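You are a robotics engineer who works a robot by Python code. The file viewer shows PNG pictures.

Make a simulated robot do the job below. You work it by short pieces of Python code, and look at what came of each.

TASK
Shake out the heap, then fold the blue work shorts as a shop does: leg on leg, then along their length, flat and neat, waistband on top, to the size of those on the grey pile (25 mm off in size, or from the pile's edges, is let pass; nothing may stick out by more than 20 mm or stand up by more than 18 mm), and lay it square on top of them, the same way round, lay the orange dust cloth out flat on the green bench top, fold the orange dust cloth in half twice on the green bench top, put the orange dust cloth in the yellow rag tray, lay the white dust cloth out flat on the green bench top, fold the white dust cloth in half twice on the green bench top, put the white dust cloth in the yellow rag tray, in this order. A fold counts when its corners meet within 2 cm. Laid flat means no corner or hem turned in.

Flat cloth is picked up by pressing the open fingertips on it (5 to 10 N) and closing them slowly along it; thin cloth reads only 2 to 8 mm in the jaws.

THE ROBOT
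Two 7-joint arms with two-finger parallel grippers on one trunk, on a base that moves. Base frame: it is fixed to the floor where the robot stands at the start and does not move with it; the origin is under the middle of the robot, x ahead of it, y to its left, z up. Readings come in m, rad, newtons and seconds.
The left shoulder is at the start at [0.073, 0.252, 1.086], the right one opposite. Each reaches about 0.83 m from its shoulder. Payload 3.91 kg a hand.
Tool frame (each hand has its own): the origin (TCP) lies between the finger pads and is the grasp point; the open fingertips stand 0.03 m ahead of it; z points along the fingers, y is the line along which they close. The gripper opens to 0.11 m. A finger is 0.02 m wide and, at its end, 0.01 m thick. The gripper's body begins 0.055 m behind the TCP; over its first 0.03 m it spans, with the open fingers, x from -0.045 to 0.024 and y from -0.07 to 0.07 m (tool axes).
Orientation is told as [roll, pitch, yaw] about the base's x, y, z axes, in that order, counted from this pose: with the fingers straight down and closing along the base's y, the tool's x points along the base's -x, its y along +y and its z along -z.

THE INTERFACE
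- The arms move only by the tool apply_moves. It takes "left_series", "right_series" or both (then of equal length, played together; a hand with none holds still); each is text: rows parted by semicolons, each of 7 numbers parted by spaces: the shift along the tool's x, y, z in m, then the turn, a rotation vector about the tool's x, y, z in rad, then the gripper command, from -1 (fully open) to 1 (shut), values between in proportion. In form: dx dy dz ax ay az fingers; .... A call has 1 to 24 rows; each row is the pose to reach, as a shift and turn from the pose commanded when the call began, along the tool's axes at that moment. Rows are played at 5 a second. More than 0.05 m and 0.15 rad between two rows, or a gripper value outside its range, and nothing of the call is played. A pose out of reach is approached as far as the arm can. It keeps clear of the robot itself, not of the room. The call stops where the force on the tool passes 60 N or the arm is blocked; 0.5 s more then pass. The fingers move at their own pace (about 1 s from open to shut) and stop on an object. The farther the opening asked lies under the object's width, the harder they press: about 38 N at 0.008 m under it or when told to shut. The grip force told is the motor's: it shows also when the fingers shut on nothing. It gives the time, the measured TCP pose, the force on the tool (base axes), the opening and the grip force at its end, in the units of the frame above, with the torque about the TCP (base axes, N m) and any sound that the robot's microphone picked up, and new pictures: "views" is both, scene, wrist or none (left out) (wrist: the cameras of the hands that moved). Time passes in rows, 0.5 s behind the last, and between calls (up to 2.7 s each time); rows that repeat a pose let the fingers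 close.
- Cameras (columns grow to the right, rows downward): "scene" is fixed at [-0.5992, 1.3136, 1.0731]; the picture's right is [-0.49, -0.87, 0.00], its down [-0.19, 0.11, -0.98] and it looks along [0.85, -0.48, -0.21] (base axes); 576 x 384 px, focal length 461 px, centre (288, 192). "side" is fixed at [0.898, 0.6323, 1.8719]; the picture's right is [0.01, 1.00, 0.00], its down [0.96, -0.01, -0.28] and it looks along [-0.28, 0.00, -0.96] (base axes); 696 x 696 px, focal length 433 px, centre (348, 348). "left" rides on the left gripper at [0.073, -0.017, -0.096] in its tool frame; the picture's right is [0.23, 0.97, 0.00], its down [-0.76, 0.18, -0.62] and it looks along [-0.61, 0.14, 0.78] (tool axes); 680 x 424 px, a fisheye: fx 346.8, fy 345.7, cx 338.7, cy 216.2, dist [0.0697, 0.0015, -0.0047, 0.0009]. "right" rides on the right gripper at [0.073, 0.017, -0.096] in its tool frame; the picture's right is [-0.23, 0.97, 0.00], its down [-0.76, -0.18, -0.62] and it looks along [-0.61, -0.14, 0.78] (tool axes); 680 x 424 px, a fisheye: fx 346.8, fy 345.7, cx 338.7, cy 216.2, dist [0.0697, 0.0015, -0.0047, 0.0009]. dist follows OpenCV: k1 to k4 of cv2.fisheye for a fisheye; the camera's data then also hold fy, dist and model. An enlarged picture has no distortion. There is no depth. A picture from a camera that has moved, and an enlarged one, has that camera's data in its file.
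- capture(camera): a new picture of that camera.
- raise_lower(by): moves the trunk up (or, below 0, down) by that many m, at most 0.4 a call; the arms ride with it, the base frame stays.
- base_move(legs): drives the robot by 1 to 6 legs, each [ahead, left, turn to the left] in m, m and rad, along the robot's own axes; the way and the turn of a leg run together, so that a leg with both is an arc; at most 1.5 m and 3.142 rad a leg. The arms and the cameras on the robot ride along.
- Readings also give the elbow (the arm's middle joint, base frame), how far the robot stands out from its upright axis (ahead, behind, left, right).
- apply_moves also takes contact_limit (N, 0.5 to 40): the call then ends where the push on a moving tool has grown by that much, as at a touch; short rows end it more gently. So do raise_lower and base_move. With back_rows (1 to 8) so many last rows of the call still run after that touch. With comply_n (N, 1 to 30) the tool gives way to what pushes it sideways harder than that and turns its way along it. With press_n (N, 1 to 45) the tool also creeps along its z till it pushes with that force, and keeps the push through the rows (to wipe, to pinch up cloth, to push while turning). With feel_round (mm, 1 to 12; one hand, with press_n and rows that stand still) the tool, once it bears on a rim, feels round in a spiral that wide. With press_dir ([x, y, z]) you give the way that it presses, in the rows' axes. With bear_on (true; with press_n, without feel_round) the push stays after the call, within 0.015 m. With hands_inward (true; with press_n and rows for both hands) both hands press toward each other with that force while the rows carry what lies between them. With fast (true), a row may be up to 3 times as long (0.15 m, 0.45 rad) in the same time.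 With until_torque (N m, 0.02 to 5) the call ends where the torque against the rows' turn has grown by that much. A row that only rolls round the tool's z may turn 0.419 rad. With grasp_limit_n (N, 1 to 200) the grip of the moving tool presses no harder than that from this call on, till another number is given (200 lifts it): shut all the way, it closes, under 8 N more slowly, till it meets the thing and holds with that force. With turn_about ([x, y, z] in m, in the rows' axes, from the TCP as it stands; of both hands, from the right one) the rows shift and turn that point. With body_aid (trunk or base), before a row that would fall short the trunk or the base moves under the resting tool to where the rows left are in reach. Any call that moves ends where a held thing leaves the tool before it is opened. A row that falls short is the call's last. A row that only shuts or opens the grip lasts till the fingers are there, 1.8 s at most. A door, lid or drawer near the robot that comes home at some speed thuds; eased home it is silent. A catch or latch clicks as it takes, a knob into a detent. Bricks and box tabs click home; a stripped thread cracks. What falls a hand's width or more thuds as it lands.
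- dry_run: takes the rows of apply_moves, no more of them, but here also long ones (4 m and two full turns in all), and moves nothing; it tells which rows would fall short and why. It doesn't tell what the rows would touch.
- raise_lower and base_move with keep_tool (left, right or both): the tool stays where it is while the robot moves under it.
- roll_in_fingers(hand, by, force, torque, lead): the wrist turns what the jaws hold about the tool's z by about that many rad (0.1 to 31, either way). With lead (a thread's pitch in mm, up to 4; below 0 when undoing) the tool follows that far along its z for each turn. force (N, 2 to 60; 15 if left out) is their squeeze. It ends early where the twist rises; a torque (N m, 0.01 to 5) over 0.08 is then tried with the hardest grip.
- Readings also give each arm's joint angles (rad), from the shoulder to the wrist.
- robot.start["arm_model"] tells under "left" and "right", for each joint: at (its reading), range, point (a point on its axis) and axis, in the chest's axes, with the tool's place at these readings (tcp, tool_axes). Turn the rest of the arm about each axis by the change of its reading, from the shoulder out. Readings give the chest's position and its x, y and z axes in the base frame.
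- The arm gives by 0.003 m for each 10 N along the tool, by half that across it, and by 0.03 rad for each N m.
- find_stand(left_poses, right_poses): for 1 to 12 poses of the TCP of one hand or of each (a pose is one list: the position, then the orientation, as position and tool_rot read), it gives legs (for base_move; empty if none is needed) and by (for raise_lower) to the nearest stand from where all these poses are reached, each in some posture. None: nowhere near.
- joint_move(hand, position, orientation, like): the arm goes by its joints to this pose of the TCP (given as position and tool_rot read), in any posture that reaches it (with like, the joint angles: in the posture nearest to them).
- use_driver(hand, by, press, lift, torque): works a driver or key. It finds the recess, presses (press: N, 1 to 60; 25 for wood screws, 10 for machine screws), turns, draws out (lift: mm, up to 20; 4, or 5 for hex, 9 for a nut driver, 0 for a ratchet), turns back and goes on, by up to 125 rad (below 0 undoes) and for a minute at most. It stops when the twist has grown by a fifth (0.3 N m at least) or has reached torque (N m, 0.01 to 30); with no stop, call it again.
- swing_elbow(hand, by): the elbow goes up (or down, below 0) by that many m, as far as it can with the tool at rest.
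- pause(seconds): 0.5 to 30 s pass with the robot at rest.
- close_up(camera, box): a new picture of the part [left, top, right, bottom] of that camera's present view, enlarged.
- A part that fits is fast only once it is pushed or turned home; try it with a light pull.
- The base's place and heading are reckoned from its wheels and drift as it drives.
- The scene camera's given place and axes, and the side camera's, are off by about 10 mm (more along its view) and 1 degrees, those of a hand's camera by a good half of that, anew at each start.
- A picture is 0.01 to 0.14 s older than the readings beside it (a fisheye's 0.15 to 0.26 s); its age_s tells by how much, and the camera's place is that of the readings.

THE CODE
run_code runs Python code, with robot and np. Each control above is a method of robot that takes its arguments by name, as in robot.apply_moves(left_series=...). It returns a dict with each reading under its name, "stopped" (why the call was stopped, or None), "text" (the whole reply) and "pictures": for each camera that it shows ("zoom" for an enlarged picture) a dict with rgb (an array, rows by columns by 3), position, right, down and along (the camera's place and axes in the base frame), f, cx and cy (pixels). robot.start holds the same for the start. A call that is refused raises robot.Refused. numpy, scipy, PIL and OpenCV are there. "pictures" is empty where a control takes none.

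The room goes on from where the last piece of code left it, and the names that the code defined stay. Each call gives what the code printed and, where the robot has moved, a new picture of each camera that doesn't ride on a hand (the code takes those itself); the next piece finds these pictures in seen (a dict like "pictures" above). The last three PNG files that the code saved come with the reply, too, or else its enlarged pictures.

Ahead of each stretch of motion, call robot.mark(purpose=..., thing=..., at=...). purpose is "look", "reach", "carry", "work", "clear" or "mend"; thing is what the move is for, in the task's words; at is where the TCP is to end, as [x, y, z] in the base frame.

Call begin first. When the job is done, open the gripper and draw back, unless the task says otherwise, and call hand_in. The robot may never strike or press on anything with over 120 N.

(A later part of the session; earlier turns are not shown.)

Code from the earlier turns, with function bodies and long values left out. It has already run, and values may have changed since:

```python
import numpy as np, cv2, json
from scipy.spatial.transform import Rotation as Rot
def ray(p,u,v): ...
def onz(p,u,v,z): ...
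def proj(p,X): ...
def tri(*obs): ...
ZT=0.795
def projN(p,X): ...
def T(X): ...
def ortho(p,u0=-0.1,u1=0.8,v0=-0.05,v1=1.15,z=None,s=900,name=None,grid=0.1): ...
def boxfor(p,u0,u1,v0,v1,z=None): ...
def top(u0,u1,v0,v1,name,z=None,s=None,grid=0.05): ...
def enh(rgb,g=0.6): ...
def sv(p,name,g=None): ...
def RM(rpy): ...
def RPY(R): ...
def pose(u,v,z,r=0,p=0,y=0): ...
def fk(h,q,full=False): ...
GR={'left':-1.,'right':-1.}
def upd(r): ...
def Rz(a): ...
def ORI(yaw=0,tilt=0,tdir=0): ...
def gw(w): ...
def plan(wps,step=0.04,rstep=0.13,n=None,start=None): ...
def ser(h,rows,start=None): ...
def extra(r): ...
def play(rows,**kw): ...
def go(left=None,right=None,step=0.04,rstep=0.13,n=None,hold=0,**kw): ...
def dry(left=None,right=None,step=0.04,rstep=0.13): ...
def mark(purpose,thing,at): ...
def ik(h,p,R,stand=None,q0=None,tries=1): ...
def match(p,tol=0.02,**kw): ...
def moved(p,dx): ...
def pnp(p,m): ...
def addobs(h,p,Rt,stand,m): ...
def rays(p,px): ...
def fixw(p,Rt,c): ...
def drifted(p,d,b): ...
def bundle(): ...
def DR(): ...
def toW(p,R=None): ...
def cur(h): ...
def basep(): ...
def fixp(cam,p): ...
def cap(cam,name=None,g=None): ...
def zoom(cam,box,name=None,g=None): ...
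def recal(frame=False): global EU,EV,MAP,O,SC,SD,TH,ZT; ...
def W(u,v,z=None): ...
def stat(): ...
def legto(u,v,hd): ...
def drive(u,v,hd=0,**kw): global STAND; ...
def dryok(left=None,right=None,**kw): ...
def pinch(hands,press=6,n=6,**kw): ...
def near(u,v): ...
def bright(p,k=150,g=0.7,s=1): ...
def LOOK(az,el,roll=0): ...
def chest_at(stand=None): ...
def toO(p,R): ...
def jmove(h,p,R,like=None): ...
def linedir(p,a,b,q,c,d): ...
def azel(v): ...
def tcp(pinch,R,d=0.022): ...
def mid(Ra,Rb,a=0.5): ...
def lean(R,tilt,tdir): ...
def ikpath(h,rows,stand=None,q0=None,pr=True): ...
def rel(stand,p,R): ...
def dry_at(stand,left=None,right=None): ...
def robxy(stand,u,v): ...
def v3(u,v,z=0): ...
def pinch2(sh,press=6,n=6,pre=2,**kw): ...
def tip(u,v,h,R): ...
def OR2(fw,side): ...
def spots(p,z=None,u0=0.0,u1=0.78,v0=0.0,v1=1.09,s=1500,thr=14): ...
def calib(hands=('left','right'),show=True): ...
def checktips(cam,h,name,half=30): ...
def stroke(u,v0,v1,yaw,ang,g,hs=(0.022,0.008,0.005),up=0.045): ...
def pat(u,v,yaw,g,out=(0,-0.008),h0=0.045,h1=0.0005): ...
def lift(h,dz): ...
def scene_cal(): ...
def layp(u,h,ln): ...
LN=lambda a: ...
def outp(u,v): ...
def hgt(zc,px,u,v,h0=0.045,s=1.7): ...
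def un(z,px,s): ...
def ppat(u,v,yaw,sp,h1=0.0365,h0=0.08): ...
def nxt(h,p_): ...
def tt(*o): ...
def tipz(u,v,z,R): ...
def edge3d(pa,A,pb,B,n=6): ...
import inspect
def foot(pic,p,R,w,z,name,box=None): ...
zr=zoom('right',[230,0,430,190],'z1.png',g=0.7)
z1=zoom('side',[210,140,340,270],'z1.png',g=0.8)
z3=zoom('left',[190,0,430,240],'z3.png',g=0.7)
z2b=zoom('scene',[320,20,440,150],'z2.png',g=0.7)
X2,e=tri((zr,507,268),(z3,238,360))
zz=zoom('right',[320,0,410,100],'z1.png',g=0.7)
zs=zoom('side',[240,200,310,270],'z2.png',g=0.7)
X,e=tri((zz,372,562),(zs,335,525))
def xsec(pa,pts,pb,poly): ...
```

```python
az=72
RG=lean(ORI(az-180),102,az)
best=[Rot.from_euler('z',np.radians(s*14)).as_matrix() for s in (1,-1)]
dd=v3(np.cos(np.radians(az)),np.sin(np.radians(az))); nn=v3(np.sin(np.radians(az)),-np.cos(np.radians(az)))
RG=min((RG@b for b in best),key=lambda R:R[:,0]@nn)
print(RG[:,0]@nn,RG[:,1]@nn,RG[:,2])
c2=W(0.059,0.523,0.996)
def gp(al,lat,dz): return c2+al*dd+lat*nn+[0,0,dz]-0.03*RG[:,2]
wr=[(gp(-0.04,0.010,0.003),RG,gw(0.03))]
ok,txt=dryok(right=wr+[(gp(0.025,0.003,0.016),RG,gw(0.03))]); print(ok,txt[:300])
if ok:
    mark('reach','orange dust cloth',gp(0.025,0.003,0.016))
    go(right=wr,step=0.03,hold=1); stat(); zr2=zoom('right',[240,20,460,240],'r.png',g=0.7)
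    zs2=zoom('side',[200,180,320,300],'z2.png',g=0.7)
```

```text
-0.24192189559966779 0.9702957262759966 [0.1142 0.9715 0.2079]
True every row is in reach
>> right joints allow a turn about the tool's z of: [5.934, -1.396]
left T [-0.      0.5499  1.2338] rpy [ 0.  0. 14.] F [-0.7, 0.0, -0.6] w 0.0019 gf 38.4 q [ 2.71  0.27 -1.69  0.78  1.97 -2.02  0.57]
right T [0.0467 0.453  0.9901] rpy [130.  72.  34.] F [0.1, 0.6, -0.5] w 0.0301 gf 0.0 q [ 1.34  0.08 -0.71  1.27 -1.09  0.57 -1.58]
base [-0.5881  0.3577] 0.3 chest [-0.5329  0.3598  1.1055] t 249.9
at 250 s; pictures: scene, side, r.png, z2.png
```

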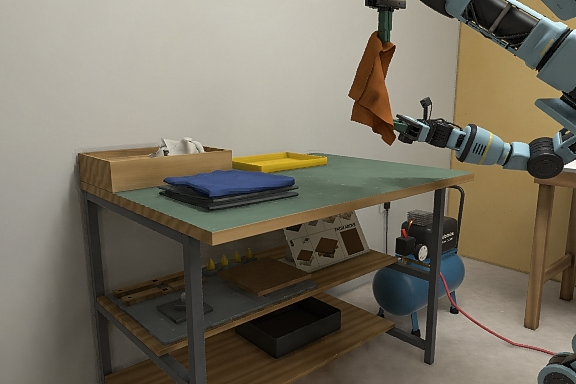

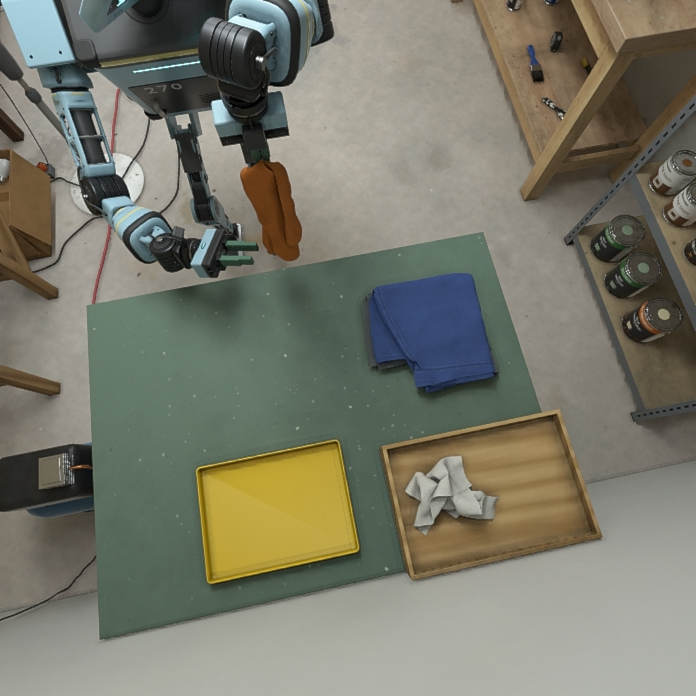

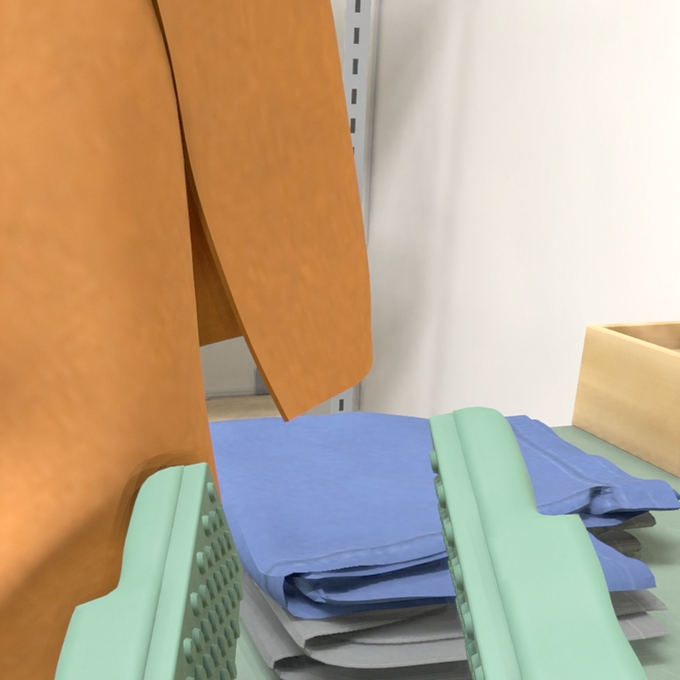

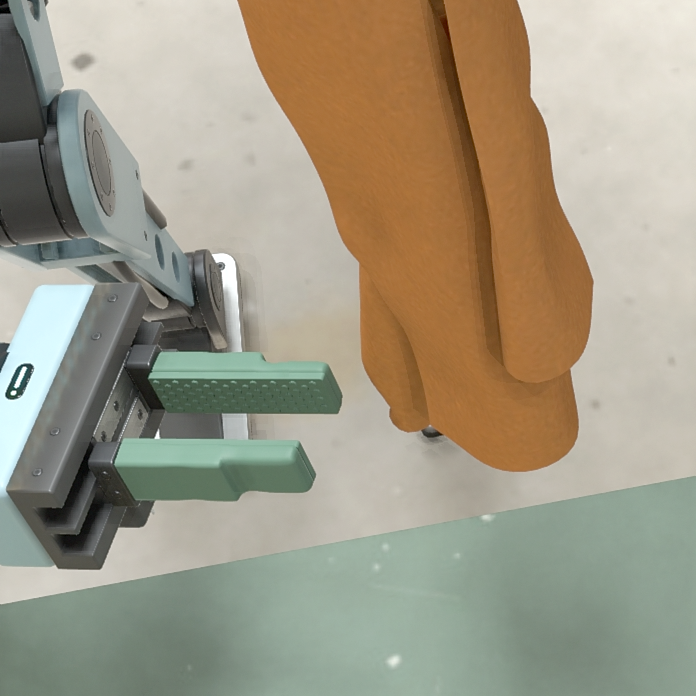

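```python
X,e=tri((zz,372,562),(zr2,288,422),(zs2,430,427)); print('c2',T(X),e)
X1,e=tri((zr2,288,422),(zs2,430,427)); print('c2',T(X1),e)
X2,e=tri((zz,372,562),(zr2,288,422)); print('c2',T(X2),e)
p,R=cur('right'); tf=lambda X: np.round(R.T@(X-p),4)
print('tool',tf(X),tf(X1),tf(X2))
# finger tip check
for x in (0.01,-0.01):
    for y in (-0.015,0.015): print(x,y,projN(zr2,p+R@[x,y,0.03]),projN(zs2,p+R@[x,y,0.03]))
for name,pts,zz_ in (('hem',[(265,380),(243,330),(215,250),(190,170)],0.072),('fold',[(245,570),(213,470),(200,350),(190,220)],0.05),('bot',[(370,375)],0.10)):
    for u,v in pts:
        o,d=ray(zr2,u,v); ot=R.T@(o-p); dt=R.T@d
        print(name,(u,v),[np.round(ot+dt*(z_-ot[2])/dt[2],4).tolist() for z_ in (zz_-0.01,zz_,zz_+0.01)])
```

```text
c2 [0.0593 0.524  0.9943] [0.0013165399263083306, 0.0025815699151747243, 0.003767917461456473]
c2 [0.0586 0.5244 0.9941] [0.0031517744034517906, 0.0031517744034518813]
c2 [0.0636 0.53   0.9909] [0.0003063178521514418, 0.00030631785215124883]
tool [-0.0074 -0.012   0.0708] [-0.0075 -0.0128  0.071 ] [-0.0125 -0.011   0.077 ]
0.01 -0.015 [220.9533 442.725 ] [317.023  398.9197]
0.01 0.015 [431.1628 399.7929] [296.1406 457.3978]
-0.01 -0.015 [256.3666 554.9156] [334.6562 434.621 ]
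-0.01 0.015 [449.587  518.9484] [314.3984 492.6267]
hem (265, 380) [[0.0035, -0.0112, 0.062], [-0.001, -0.0127, 0.072], [-0.0055, -0.0142, 0.082]]
hem (243, 330) [[0.0129, -0.0126, 0.062], [0.0091, -0.0142, 0.072], [0.0052, -0.0157, 0.082]]
hem (215, 250) [[0.0265, -0.0135, 0.062], [0.0235, -0.0151, 0.072], [0.0206, -0.0167, 0.082]]
hem (190, 170) [[0.0387, -0.0139, 0.062], [0.0365, -0.0155, 0.072], [0.0343, -0.0172, 0.082]]
fold (245, 570) [[-0.0194, -0.0198, 0.04], [-0.0264, -0.0222, 0.05], [-0.0335, -0.0246, 0.06]]
fold (213, 470) [[0.0005, -0.0197, 0.04], [-0.005, -0.0221, 0.05], [-0.0105, -0.0244, 0.06]]
fold (200, 350) [[0.0199, -0.016, 0.04], [0.016, -0.0181, 0.05], [0.012, -0.0202, 0.06]]
fold (190, 220) [[0.0375, -0.0121, 0.04], [0.0349, -0.0139, 0.05], [0.0323, -0.0157, 0.06]]
bot (370, 375) [[-0.0127, 0.0057, 0.09], [-0.0174, 0.0054, 0.1], [-0.0221, 0.0051, 0.11]]
at 250 s; pictures: none, as the robot has not moved
```

```python
p0,R0g=cur('right')
tp=lambda x,y,z: p0+R0g@np.array([x,y,z-0.03])
go(right=[(tp(0.002,0.006,0.042),R0g,None),(tp(0.004,0.005,0.058),R0g,None),(tp(0.005,-0.005,0.066),R0g,None)],step=0.012,hold=1)
stat(); zr3=zoom('right',[240,40,460,260],'r.png',g=0.7); zs3=zoom('side',[200,180,320,300],'z2.png',g=0.7)
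```

```text
>> right joints allow a turn about the tool's z of: [5.934, -1.396]
left T [-0.0002  0.5496  1.2339] rpy [ 0.  0. 14.] F [0.0, -0.1, -0.3] w 0.0019 gf 37.9 q [ 2.71  0.27 -1.69  0.78  1.97 -2.02  0.57]
right T [0.0496 0.4882 0.9995] rpy [130.  72.  34.] F [-0.2, 0.5, -0.4] w 0.0301 gf 0.0 q [ 1.39  0.   -0.73  1.19 -1.1   0.55 -1.59]
base [-0.5883  0.3577] 0.3 chest [-0.5331  0.3595  1.1056] t 251.4
at 252 s; pictures: scene, side, r.png, z2.png
```

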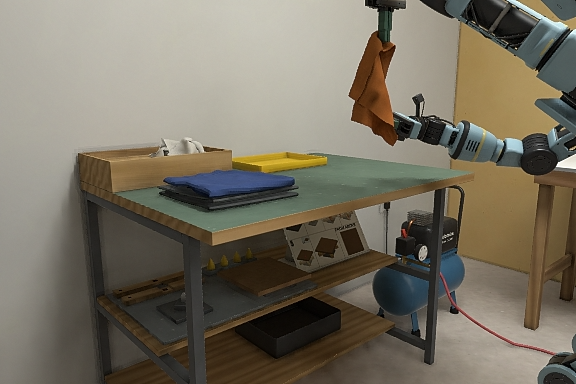

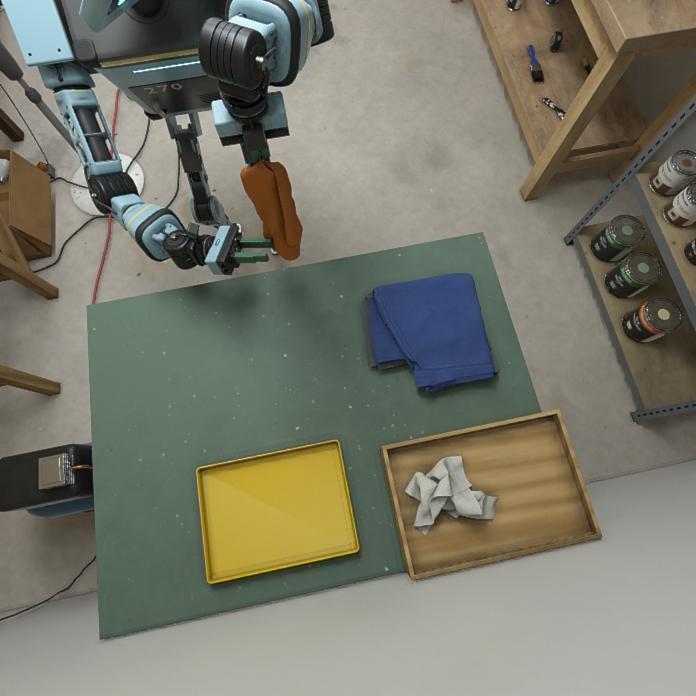

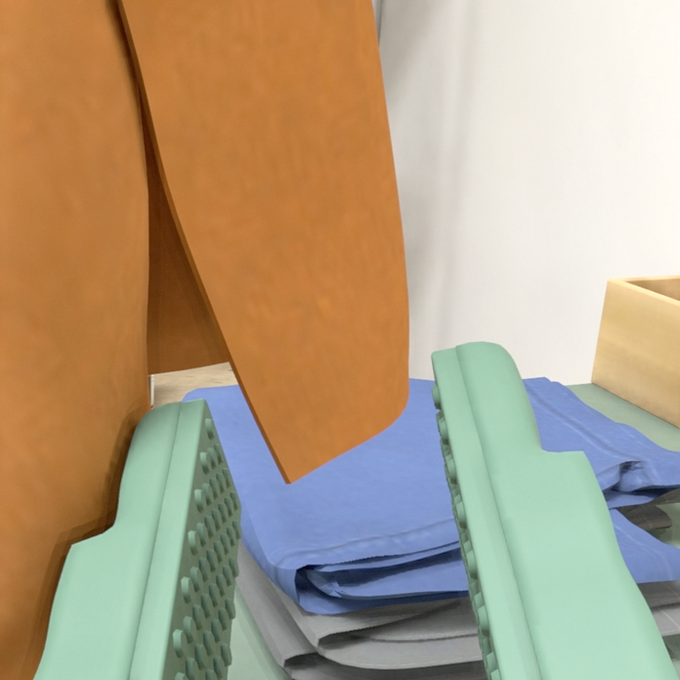

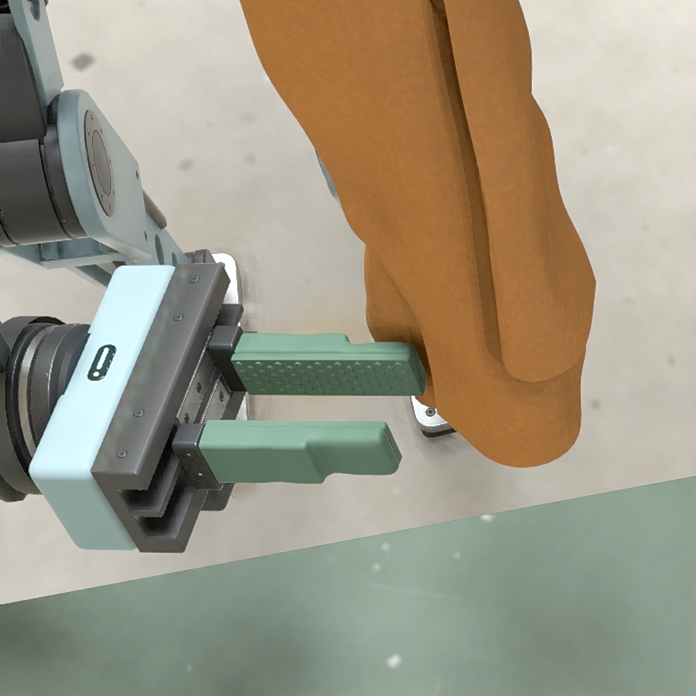

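```python
go(right=[(tp(0.005,-0.007,0.082),R0g,None),(tp(0.005,-0.005,0.099),R0g,None)],step=0.012)
zr4=zoom('right',[240,40,460,260],'r0.png',g=0.7)
p,R=cur('right'); g0=GR['right']
play({'right':[(p,R,g0+(1-g0)*a) for a in (0.35,0.7,1,1,1)]})
stat(); zr3=zoom('right',[240,40,460,260],'r.png',g=0.7); zs3=zoom('side',[200,180,320,300],'z2.png',g=0.7)
```

```text
>> right joints allow a turn about the tool's z of: [5.934, -1.396]
>> right joints allow a turn about the tool's z of: [5.934, -1.396]
left T [-0.0001  0.5497  1.2339] rpy [ 0.  0. 14.] F [0.1, -0.2, -0.6] w 0.0019 gf 38.5 q [ 2.71  0.27 -1.69  0.78  1.97 -2.02  0.57]
right T [0.0616 0.5175 1.0094] rpy [130.  72.  34.] F [0.3, -0.6, -0.2] w 0.0018 gf 21.2 q [ 1.45 -0.1  -0.71  1.05 -1.09  0.56 -1.64]
base [-0.5882  0.3576] 0.3 chest [-0.533   0.3596  1.1056] t 255.4
at 256 s; pictures: scene, side, r0.png, r.png, z2.png
```

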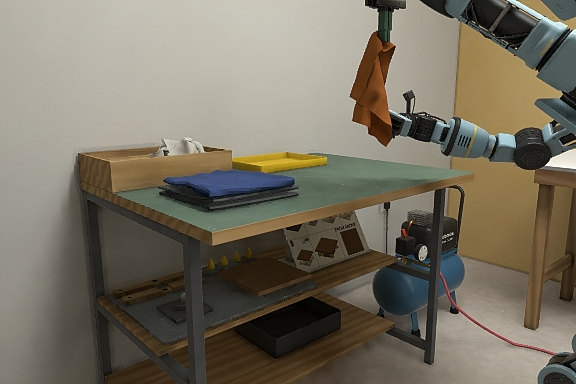

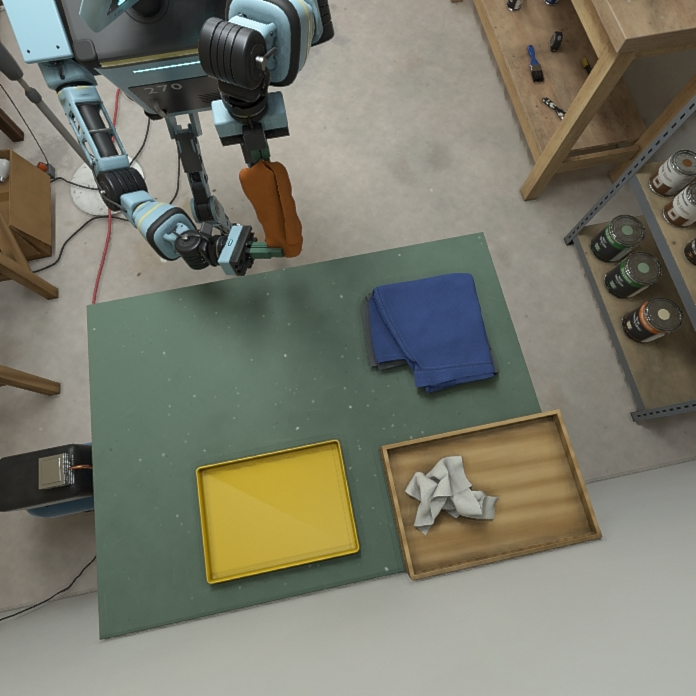

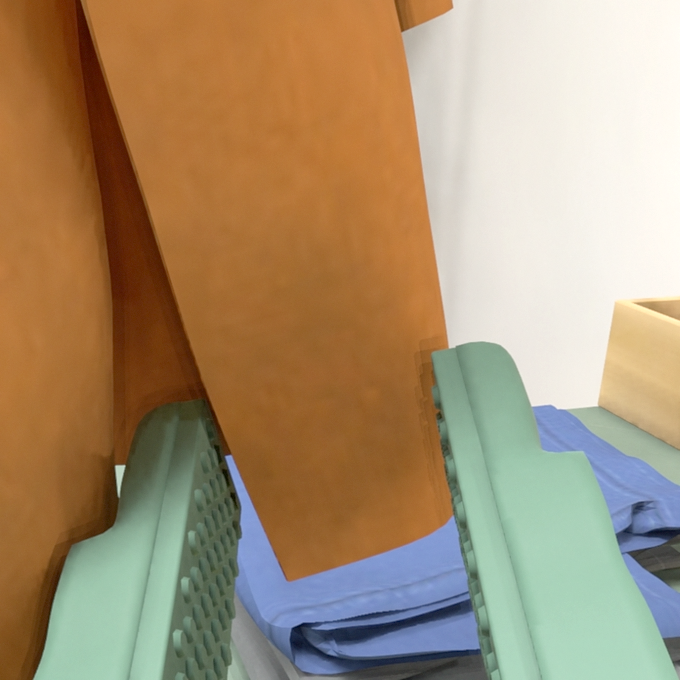

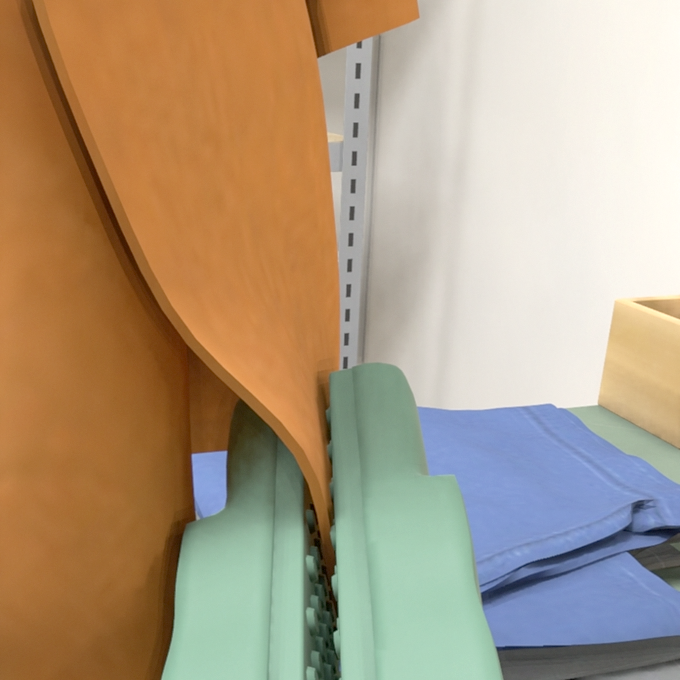

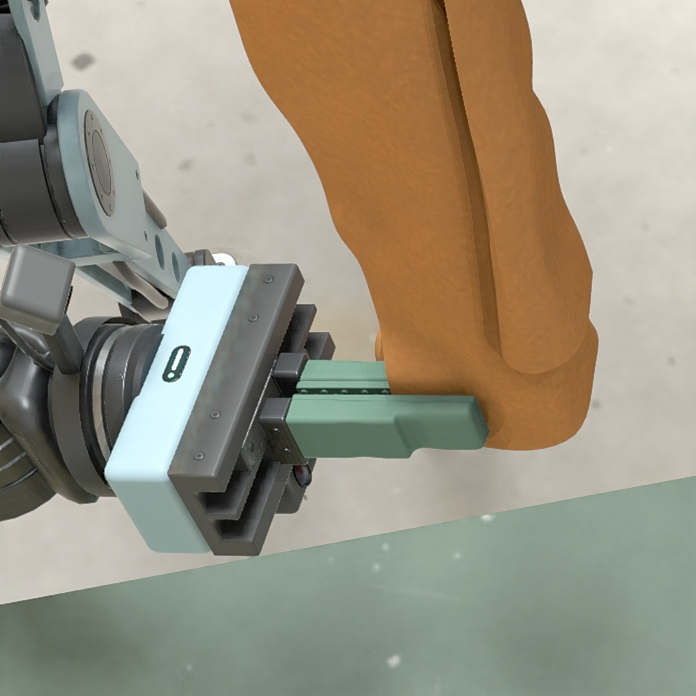

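```python
pr_,Rr_=cur('right'); Rf=lean(ORI(-90),15,40)
tl=lambda u,v,z,R: W(u,v,z)-0.02*R[:,2]
Rm=mid(Rr_,Rf,0.45)
wl=[(W(0.0,0.55,1.21),ORI(0),1.),(W(0.0,0.55,1.18),ORI(0),1.)]
wr=[(tl(0.04,0.415,1.025,Rm),Rm,1.),(tl(0.0,0.32,1.155,Rf),Rf,1.)]
ok,txt=dryok(left=wl,right=wr); print(ok,txt[:300])
if ok:
    mark('work','orange dust cloth',wr[-1][0])
    go(left=wl,right=wr,step=0.03); stat()
    z1=zoom('side',[130,130,330,330],'z1.png',g=0.8); z2=zoom('scene',[300,10,540,170],'z2.png',g=0.7)
```

```text
True every row is in reach
>> left joints allow a turn about the tool's z of: [3.665, -2.443] | right joints allow a turn about the tool's z of: [3.665, -2.443]
left T [0.     0.5493 1.1797] rpy [ 0.  0. 14.] F [0.4, -1.3, -1.4] w 0.0019 gf 37.7 q [ 2.66  0.38 -1.71  1.02  1.99 -1.9   0.67]
right T [-0.0037  0.3153  1.175 ] rpy [ 12.  10. -76.] F [0.4, 1.0, 0.5] w 0.0018 gf 21.3 q [ 2.54  0.23 -1.45  1.14 -1.32  1.69 -0.58]
base [-0.5882  0.3576] 0.3 chest [-0.5316  0.3596  1.1029] t 259.0
at 260 s; pictures: scene, side, z1.png, z2.png
```

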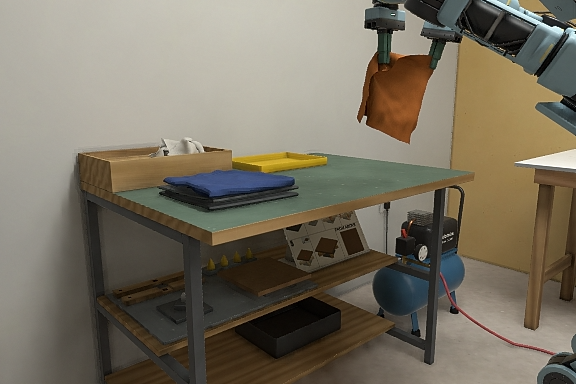

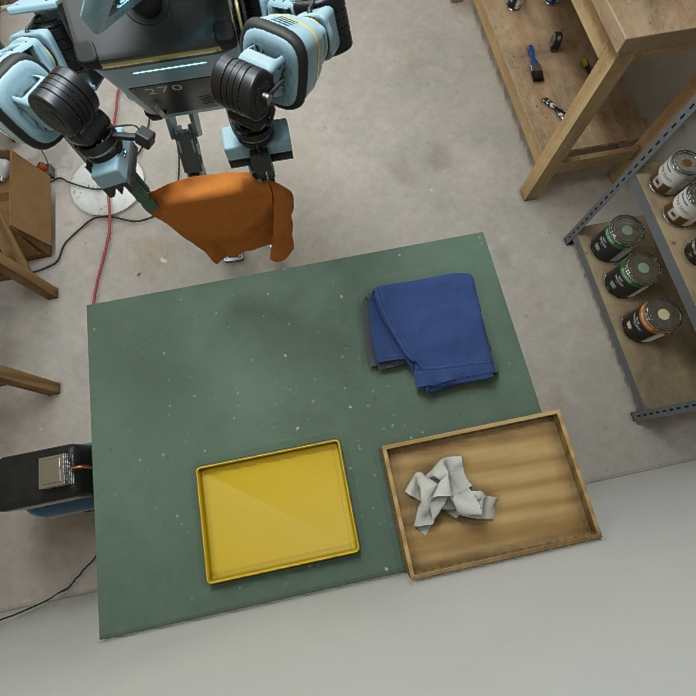

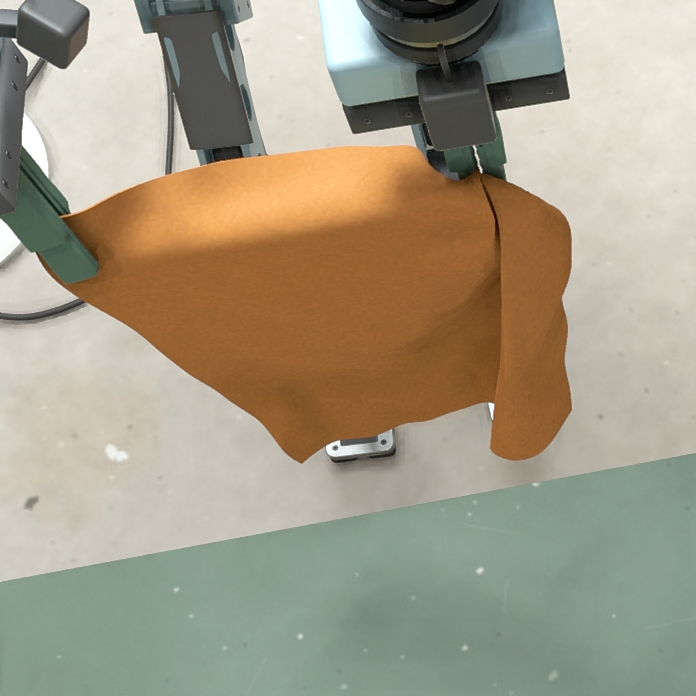

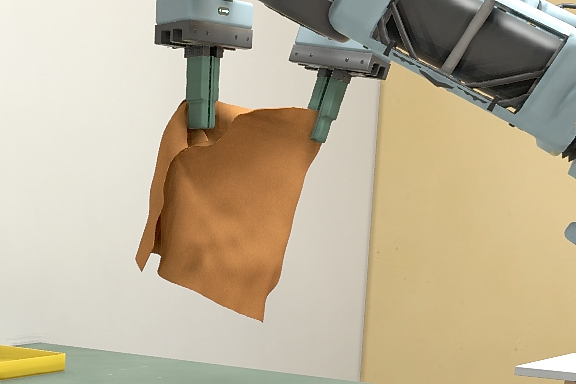

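```python
mark('carry','orange dust cloth',W(0.31,0.44,1.18))
r=drive(-0.28,0.37,0); calib(); stat()
z1=zoom('side',[130,220,350,440],'z1.png',g=0.8)
pl=cap('left','l.png',g=0.8); pr=cap('right','r.png',g=0.8)
```

```text
left spots 25 matched 11 shift [-0.0003 -0.0096] -0.5
right spots 19 matched 10 shift [ 0.0017 -0.0135] -0.5
drift [-0.0043  0.006  -0.042 ] zt 0.801
left T [0.3032 0.5536 1.182 ] rpy [ 0.  0. 13.] F [0.4, -0.5, -1.0] w 0.0019 gf 37.8 q [ 2.66  0.38 -1.71  1.02  1.99 -1.9   0.67]
right T [0.298  0.3199 1.1753] rpy [ 12.  10. -76.] F [0.1, 2.1, 0.0] w 0.0018 gf 21.1 q [ 2.54  0.23 -1.45  1.14 -1.32  1.68 -0.58]
base [-0.288   0.3705] -0.8 chest [-0.2321  0.3724  1.1031] t 263.5
at 267 s; pictures: scene, side, z1.png, l.png, r.png
```

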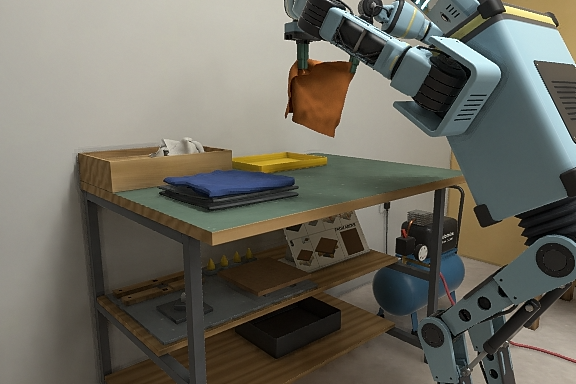

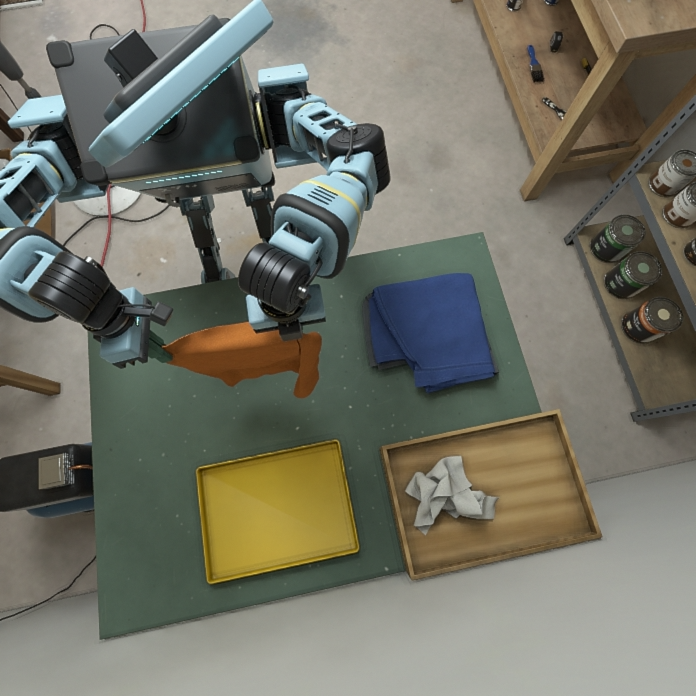

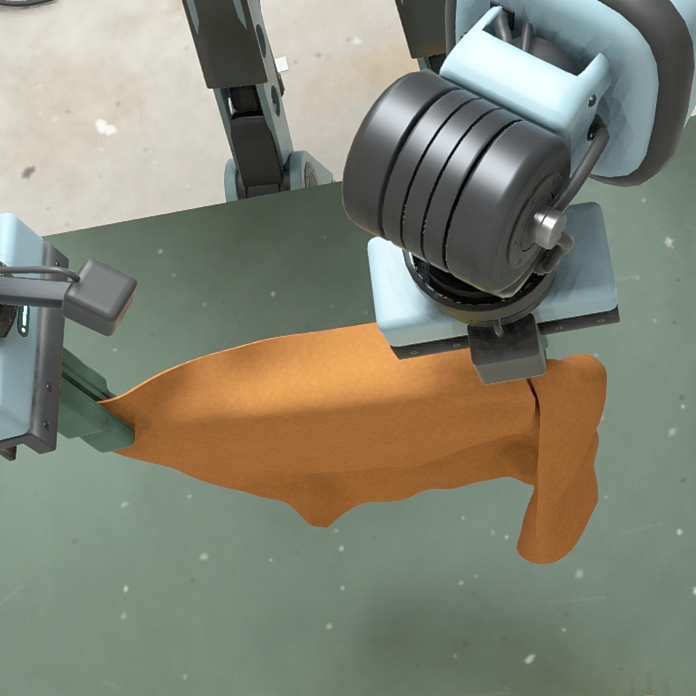

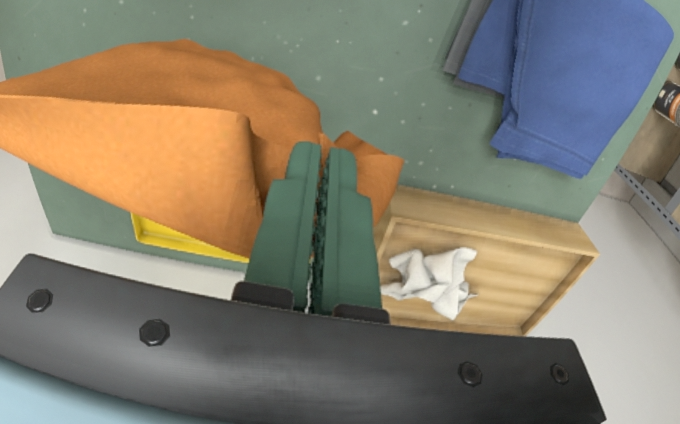

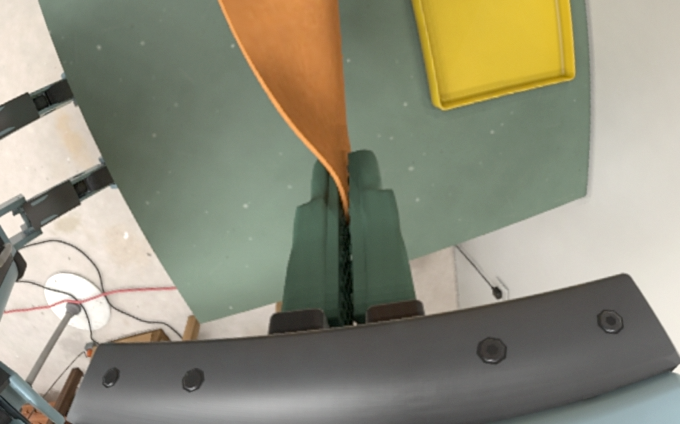

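```python
def both(u,h,ll,lr,vl=0.495,gap=0.231,hr=None):
    RL=lean(ORI(0),ll,0); RR=lean(ORI(-90),lr,0)
    return (tip(u+0.01,vl,h,RL),RL,1.),(W(u,vl-gap,ZT+(h+0.016 if hr is None else hr))-0.005*RR[:,2],RR,1.)
path=[both(0.385,0.275,8,22,vl=0.52),both(0.365,0.20,5,28,vl=0.50),both(0.28,0.115,0,38),both(0.19,0.04,0,44),both(0.135,0.008,0,45,hr=0.031)]
wl=[a for a,b in path]; wr=[b for a,b in path]
ok,txt=dryok(left=wl,right=wr); print(ok,txt[:300])
if ok:
    mark('carry','orange dust cloth',wl[-1][0])
    go(left=wl,right=wr,step=0.032); stat()
    top(0.02,0.5,0.15,0.7,'t.png')
    pl=cap('left','l.png',g=0.8); pr=cap('right','r.png',g=0.8)
```

```text
True every row is in reach
>> left joints allow a turn about the tool's z of: [4.363, -1.396] | right joints allow a turn about the tool's z of: [2.793, -4.189]
left T [0.1437 0.4942 0.8357] rpy [-0. -0. 14.] F [0.6, 1.3, 0.9] w 0.0019 gf 37.7 q [ 2.27  0.58 -1.98  2.06  1.55 -1.22  1.46]
right T [0.1308 0.2639 0.8351] rpy [ 45.  -0. -76.] F [0.4, -0.6, -0.9] w 0.0018 gf 21.1 q [ 2.06  0.48 -2.03  2.41 -2.67  1.64  0.49]
base [-0.2879  0.3705] -0.8 chest [-0.2307  0.3721  1.1036] t 270.9
at 271 s; pictures: scene, side, t.png, l.png, r.png
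```

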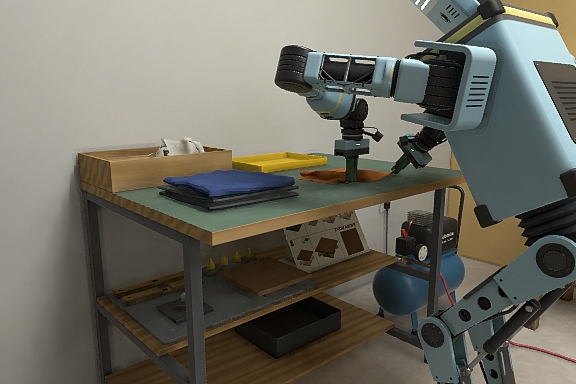

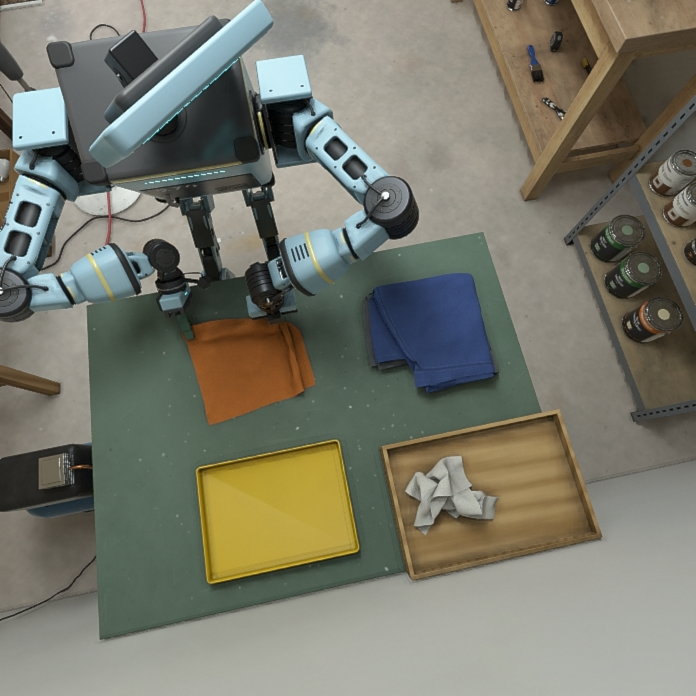

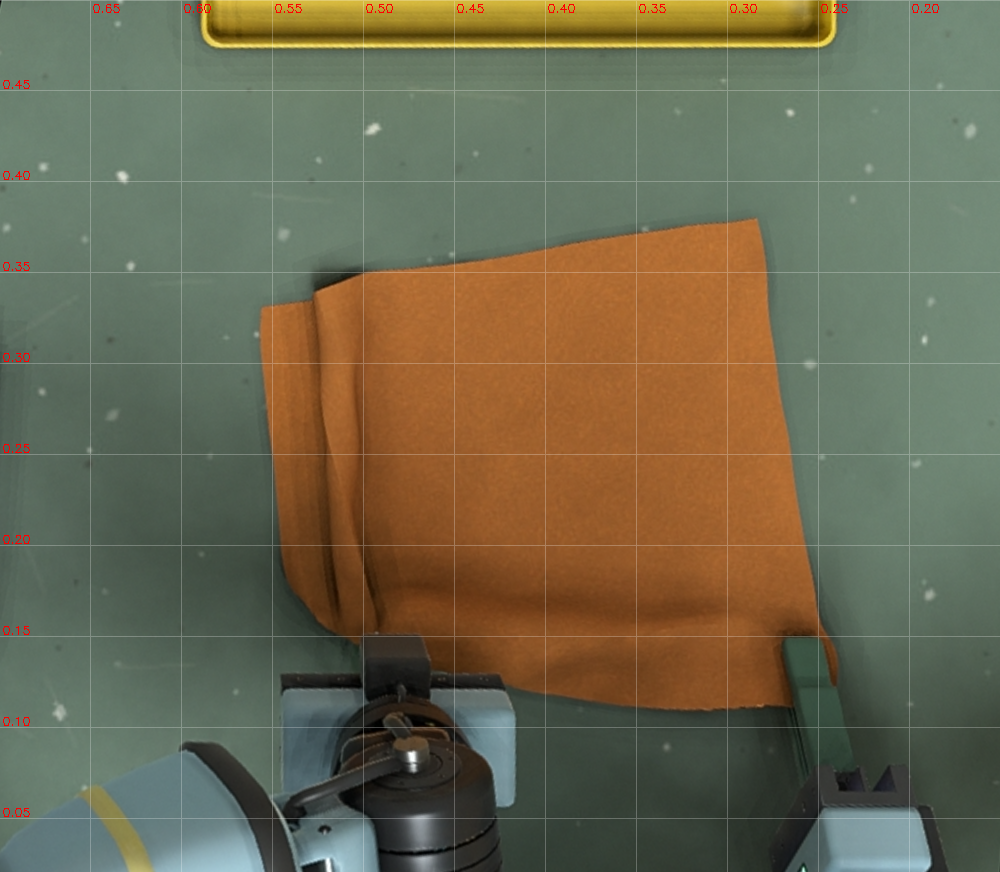

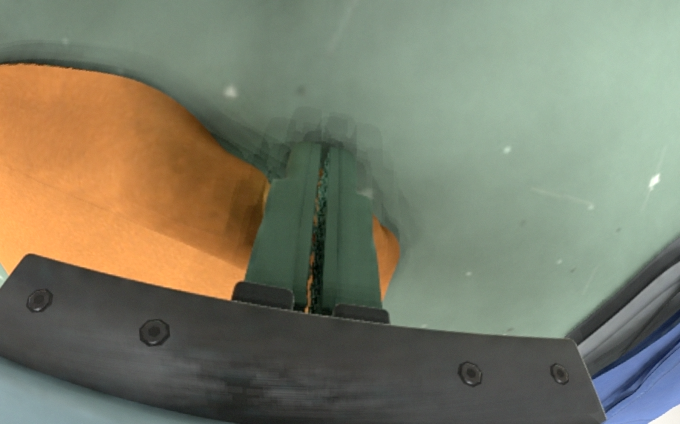

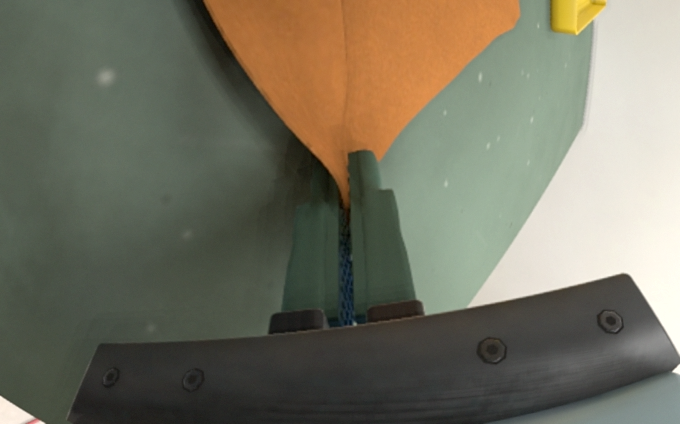

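```python
top(0.1,0.38,0.42,0.6,'t.png',grid=0.02)
z2=zoom('scene',[292,150,382,200],'z2.png',g=0.6)
z3=zoom('left',[220,120,440,330],'z3.png',g=0.6)
```

```text
at 271 s; pictures: t.png, z2.png, z3.png
```

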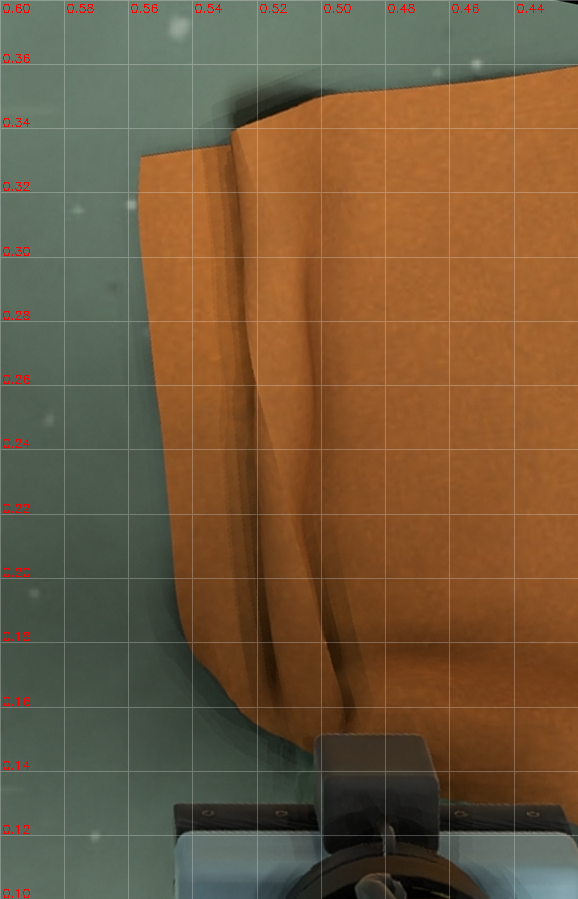

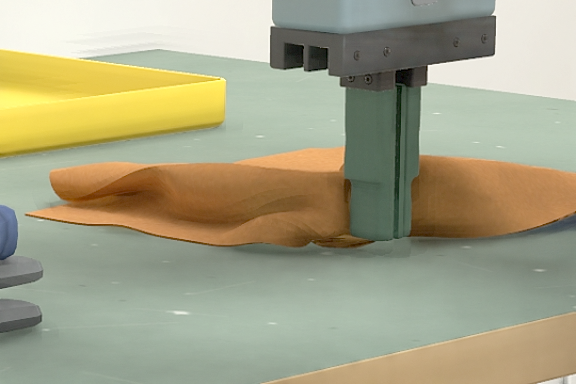

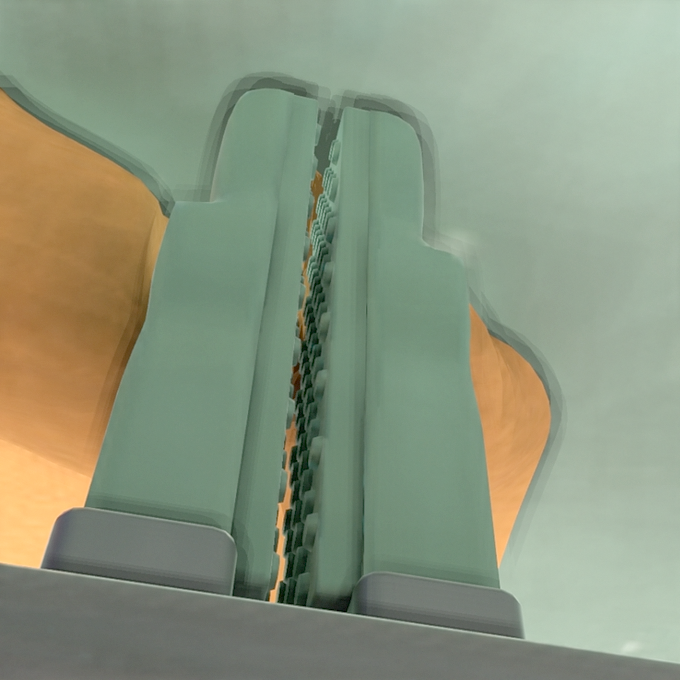

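```python
RL=ORI(0)
mark('mend','orange dust cloth',tip(0.14,0.49,0.055,RL))
go(left=[(tip(0.143,0.49,0.055,RL),RL,1.)],step=0.025,hold=1); stat()
z2=zoom('scene',[292,140,382,200],'z2.png',g=0.6)
z3=zoom('left',[200,80,480,330],'z3.png',g=0.6)
top(0.08,0.38,0.40,0.6,'t.png',grid=0.02)
```

```text
>> left joints allow a turn about the tool's z of: [4.363, -1.571]
left T [0.1434 0.4905 0.8877] rpy [ 0.  0. 14.] F [-0.4, -0.2, 0.7] w 0.0019 gf 37.5 q [ 2.35  0.59 -1.9   2.06  1.67 -1.31  1.44]
right T [0.1313 0.2642 0.8354] rpy [ 45.  -0. -76.] F [0.6, 0.5, 0.3] w 0.0018 gf 21.5 q [ 2.06  0.48 -2.03  2.41 -2.66  1.64  0.49]
base [-0.2879  0.3705] -0.8 chest [-0.2306  0.3722  1.1035] t 272.2
at 273 s; pictures: scene, side, z2.png, z3.png, t.png
```

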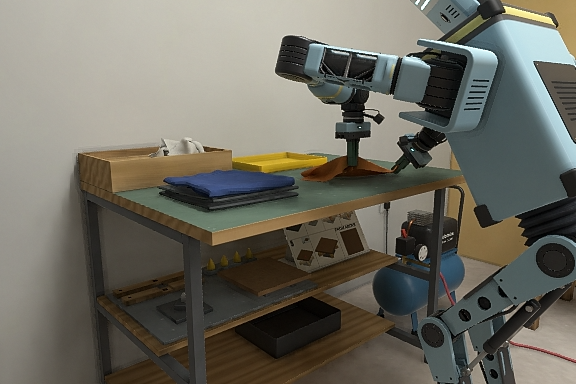

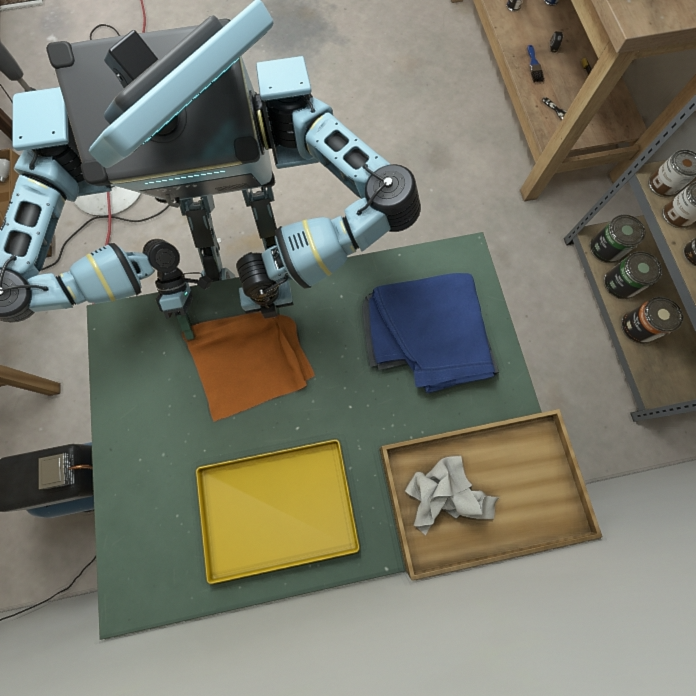

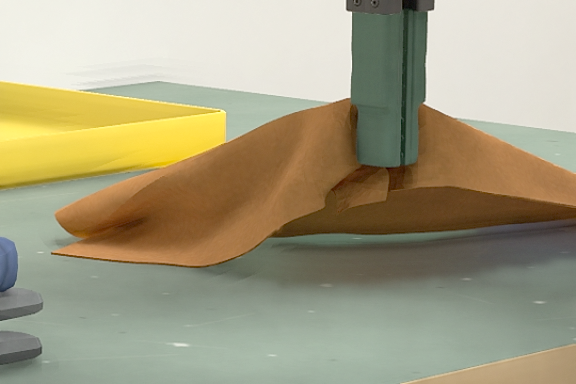

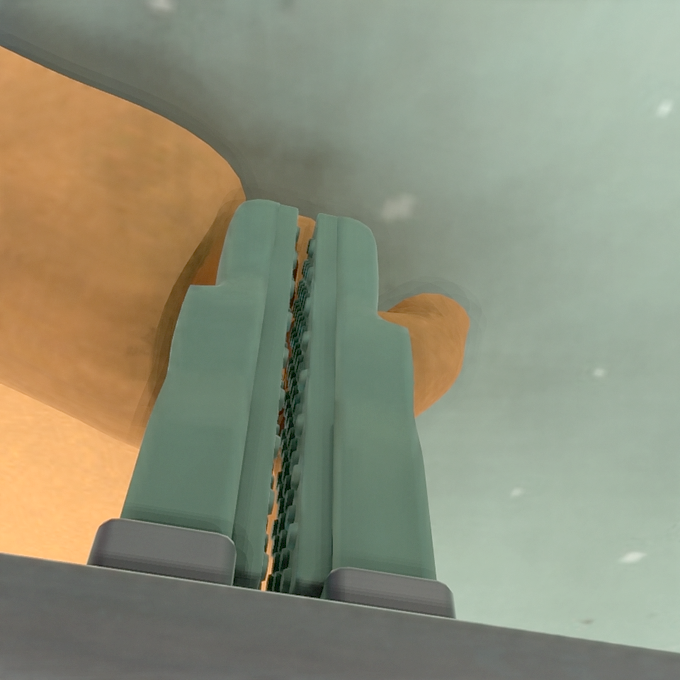

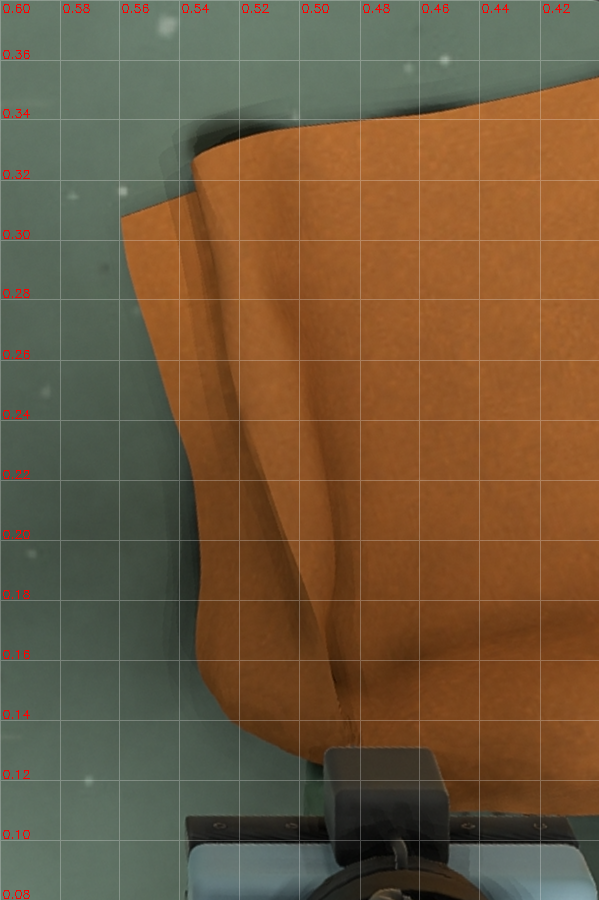

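```python
z2b=zoom('scene',[330,158,372,186],'z2.png',g=0.5)
z3b=zoom('left',[280,120,420,240],'z3.png',g=0.55)
pr=cap('right','r.png',g=0.6)
p,R=cur('left'); t_=p+0.03*R[:,2]; print(T(t_),projN(z2b,t_),projN(pr,t_))
```

```text
[0.1432 0.4905 0.8577] [305.5427 111.7766] [ 251.3734 -486.1995]
at 273 s; pictures: z2.png, z3.png, r.png
```

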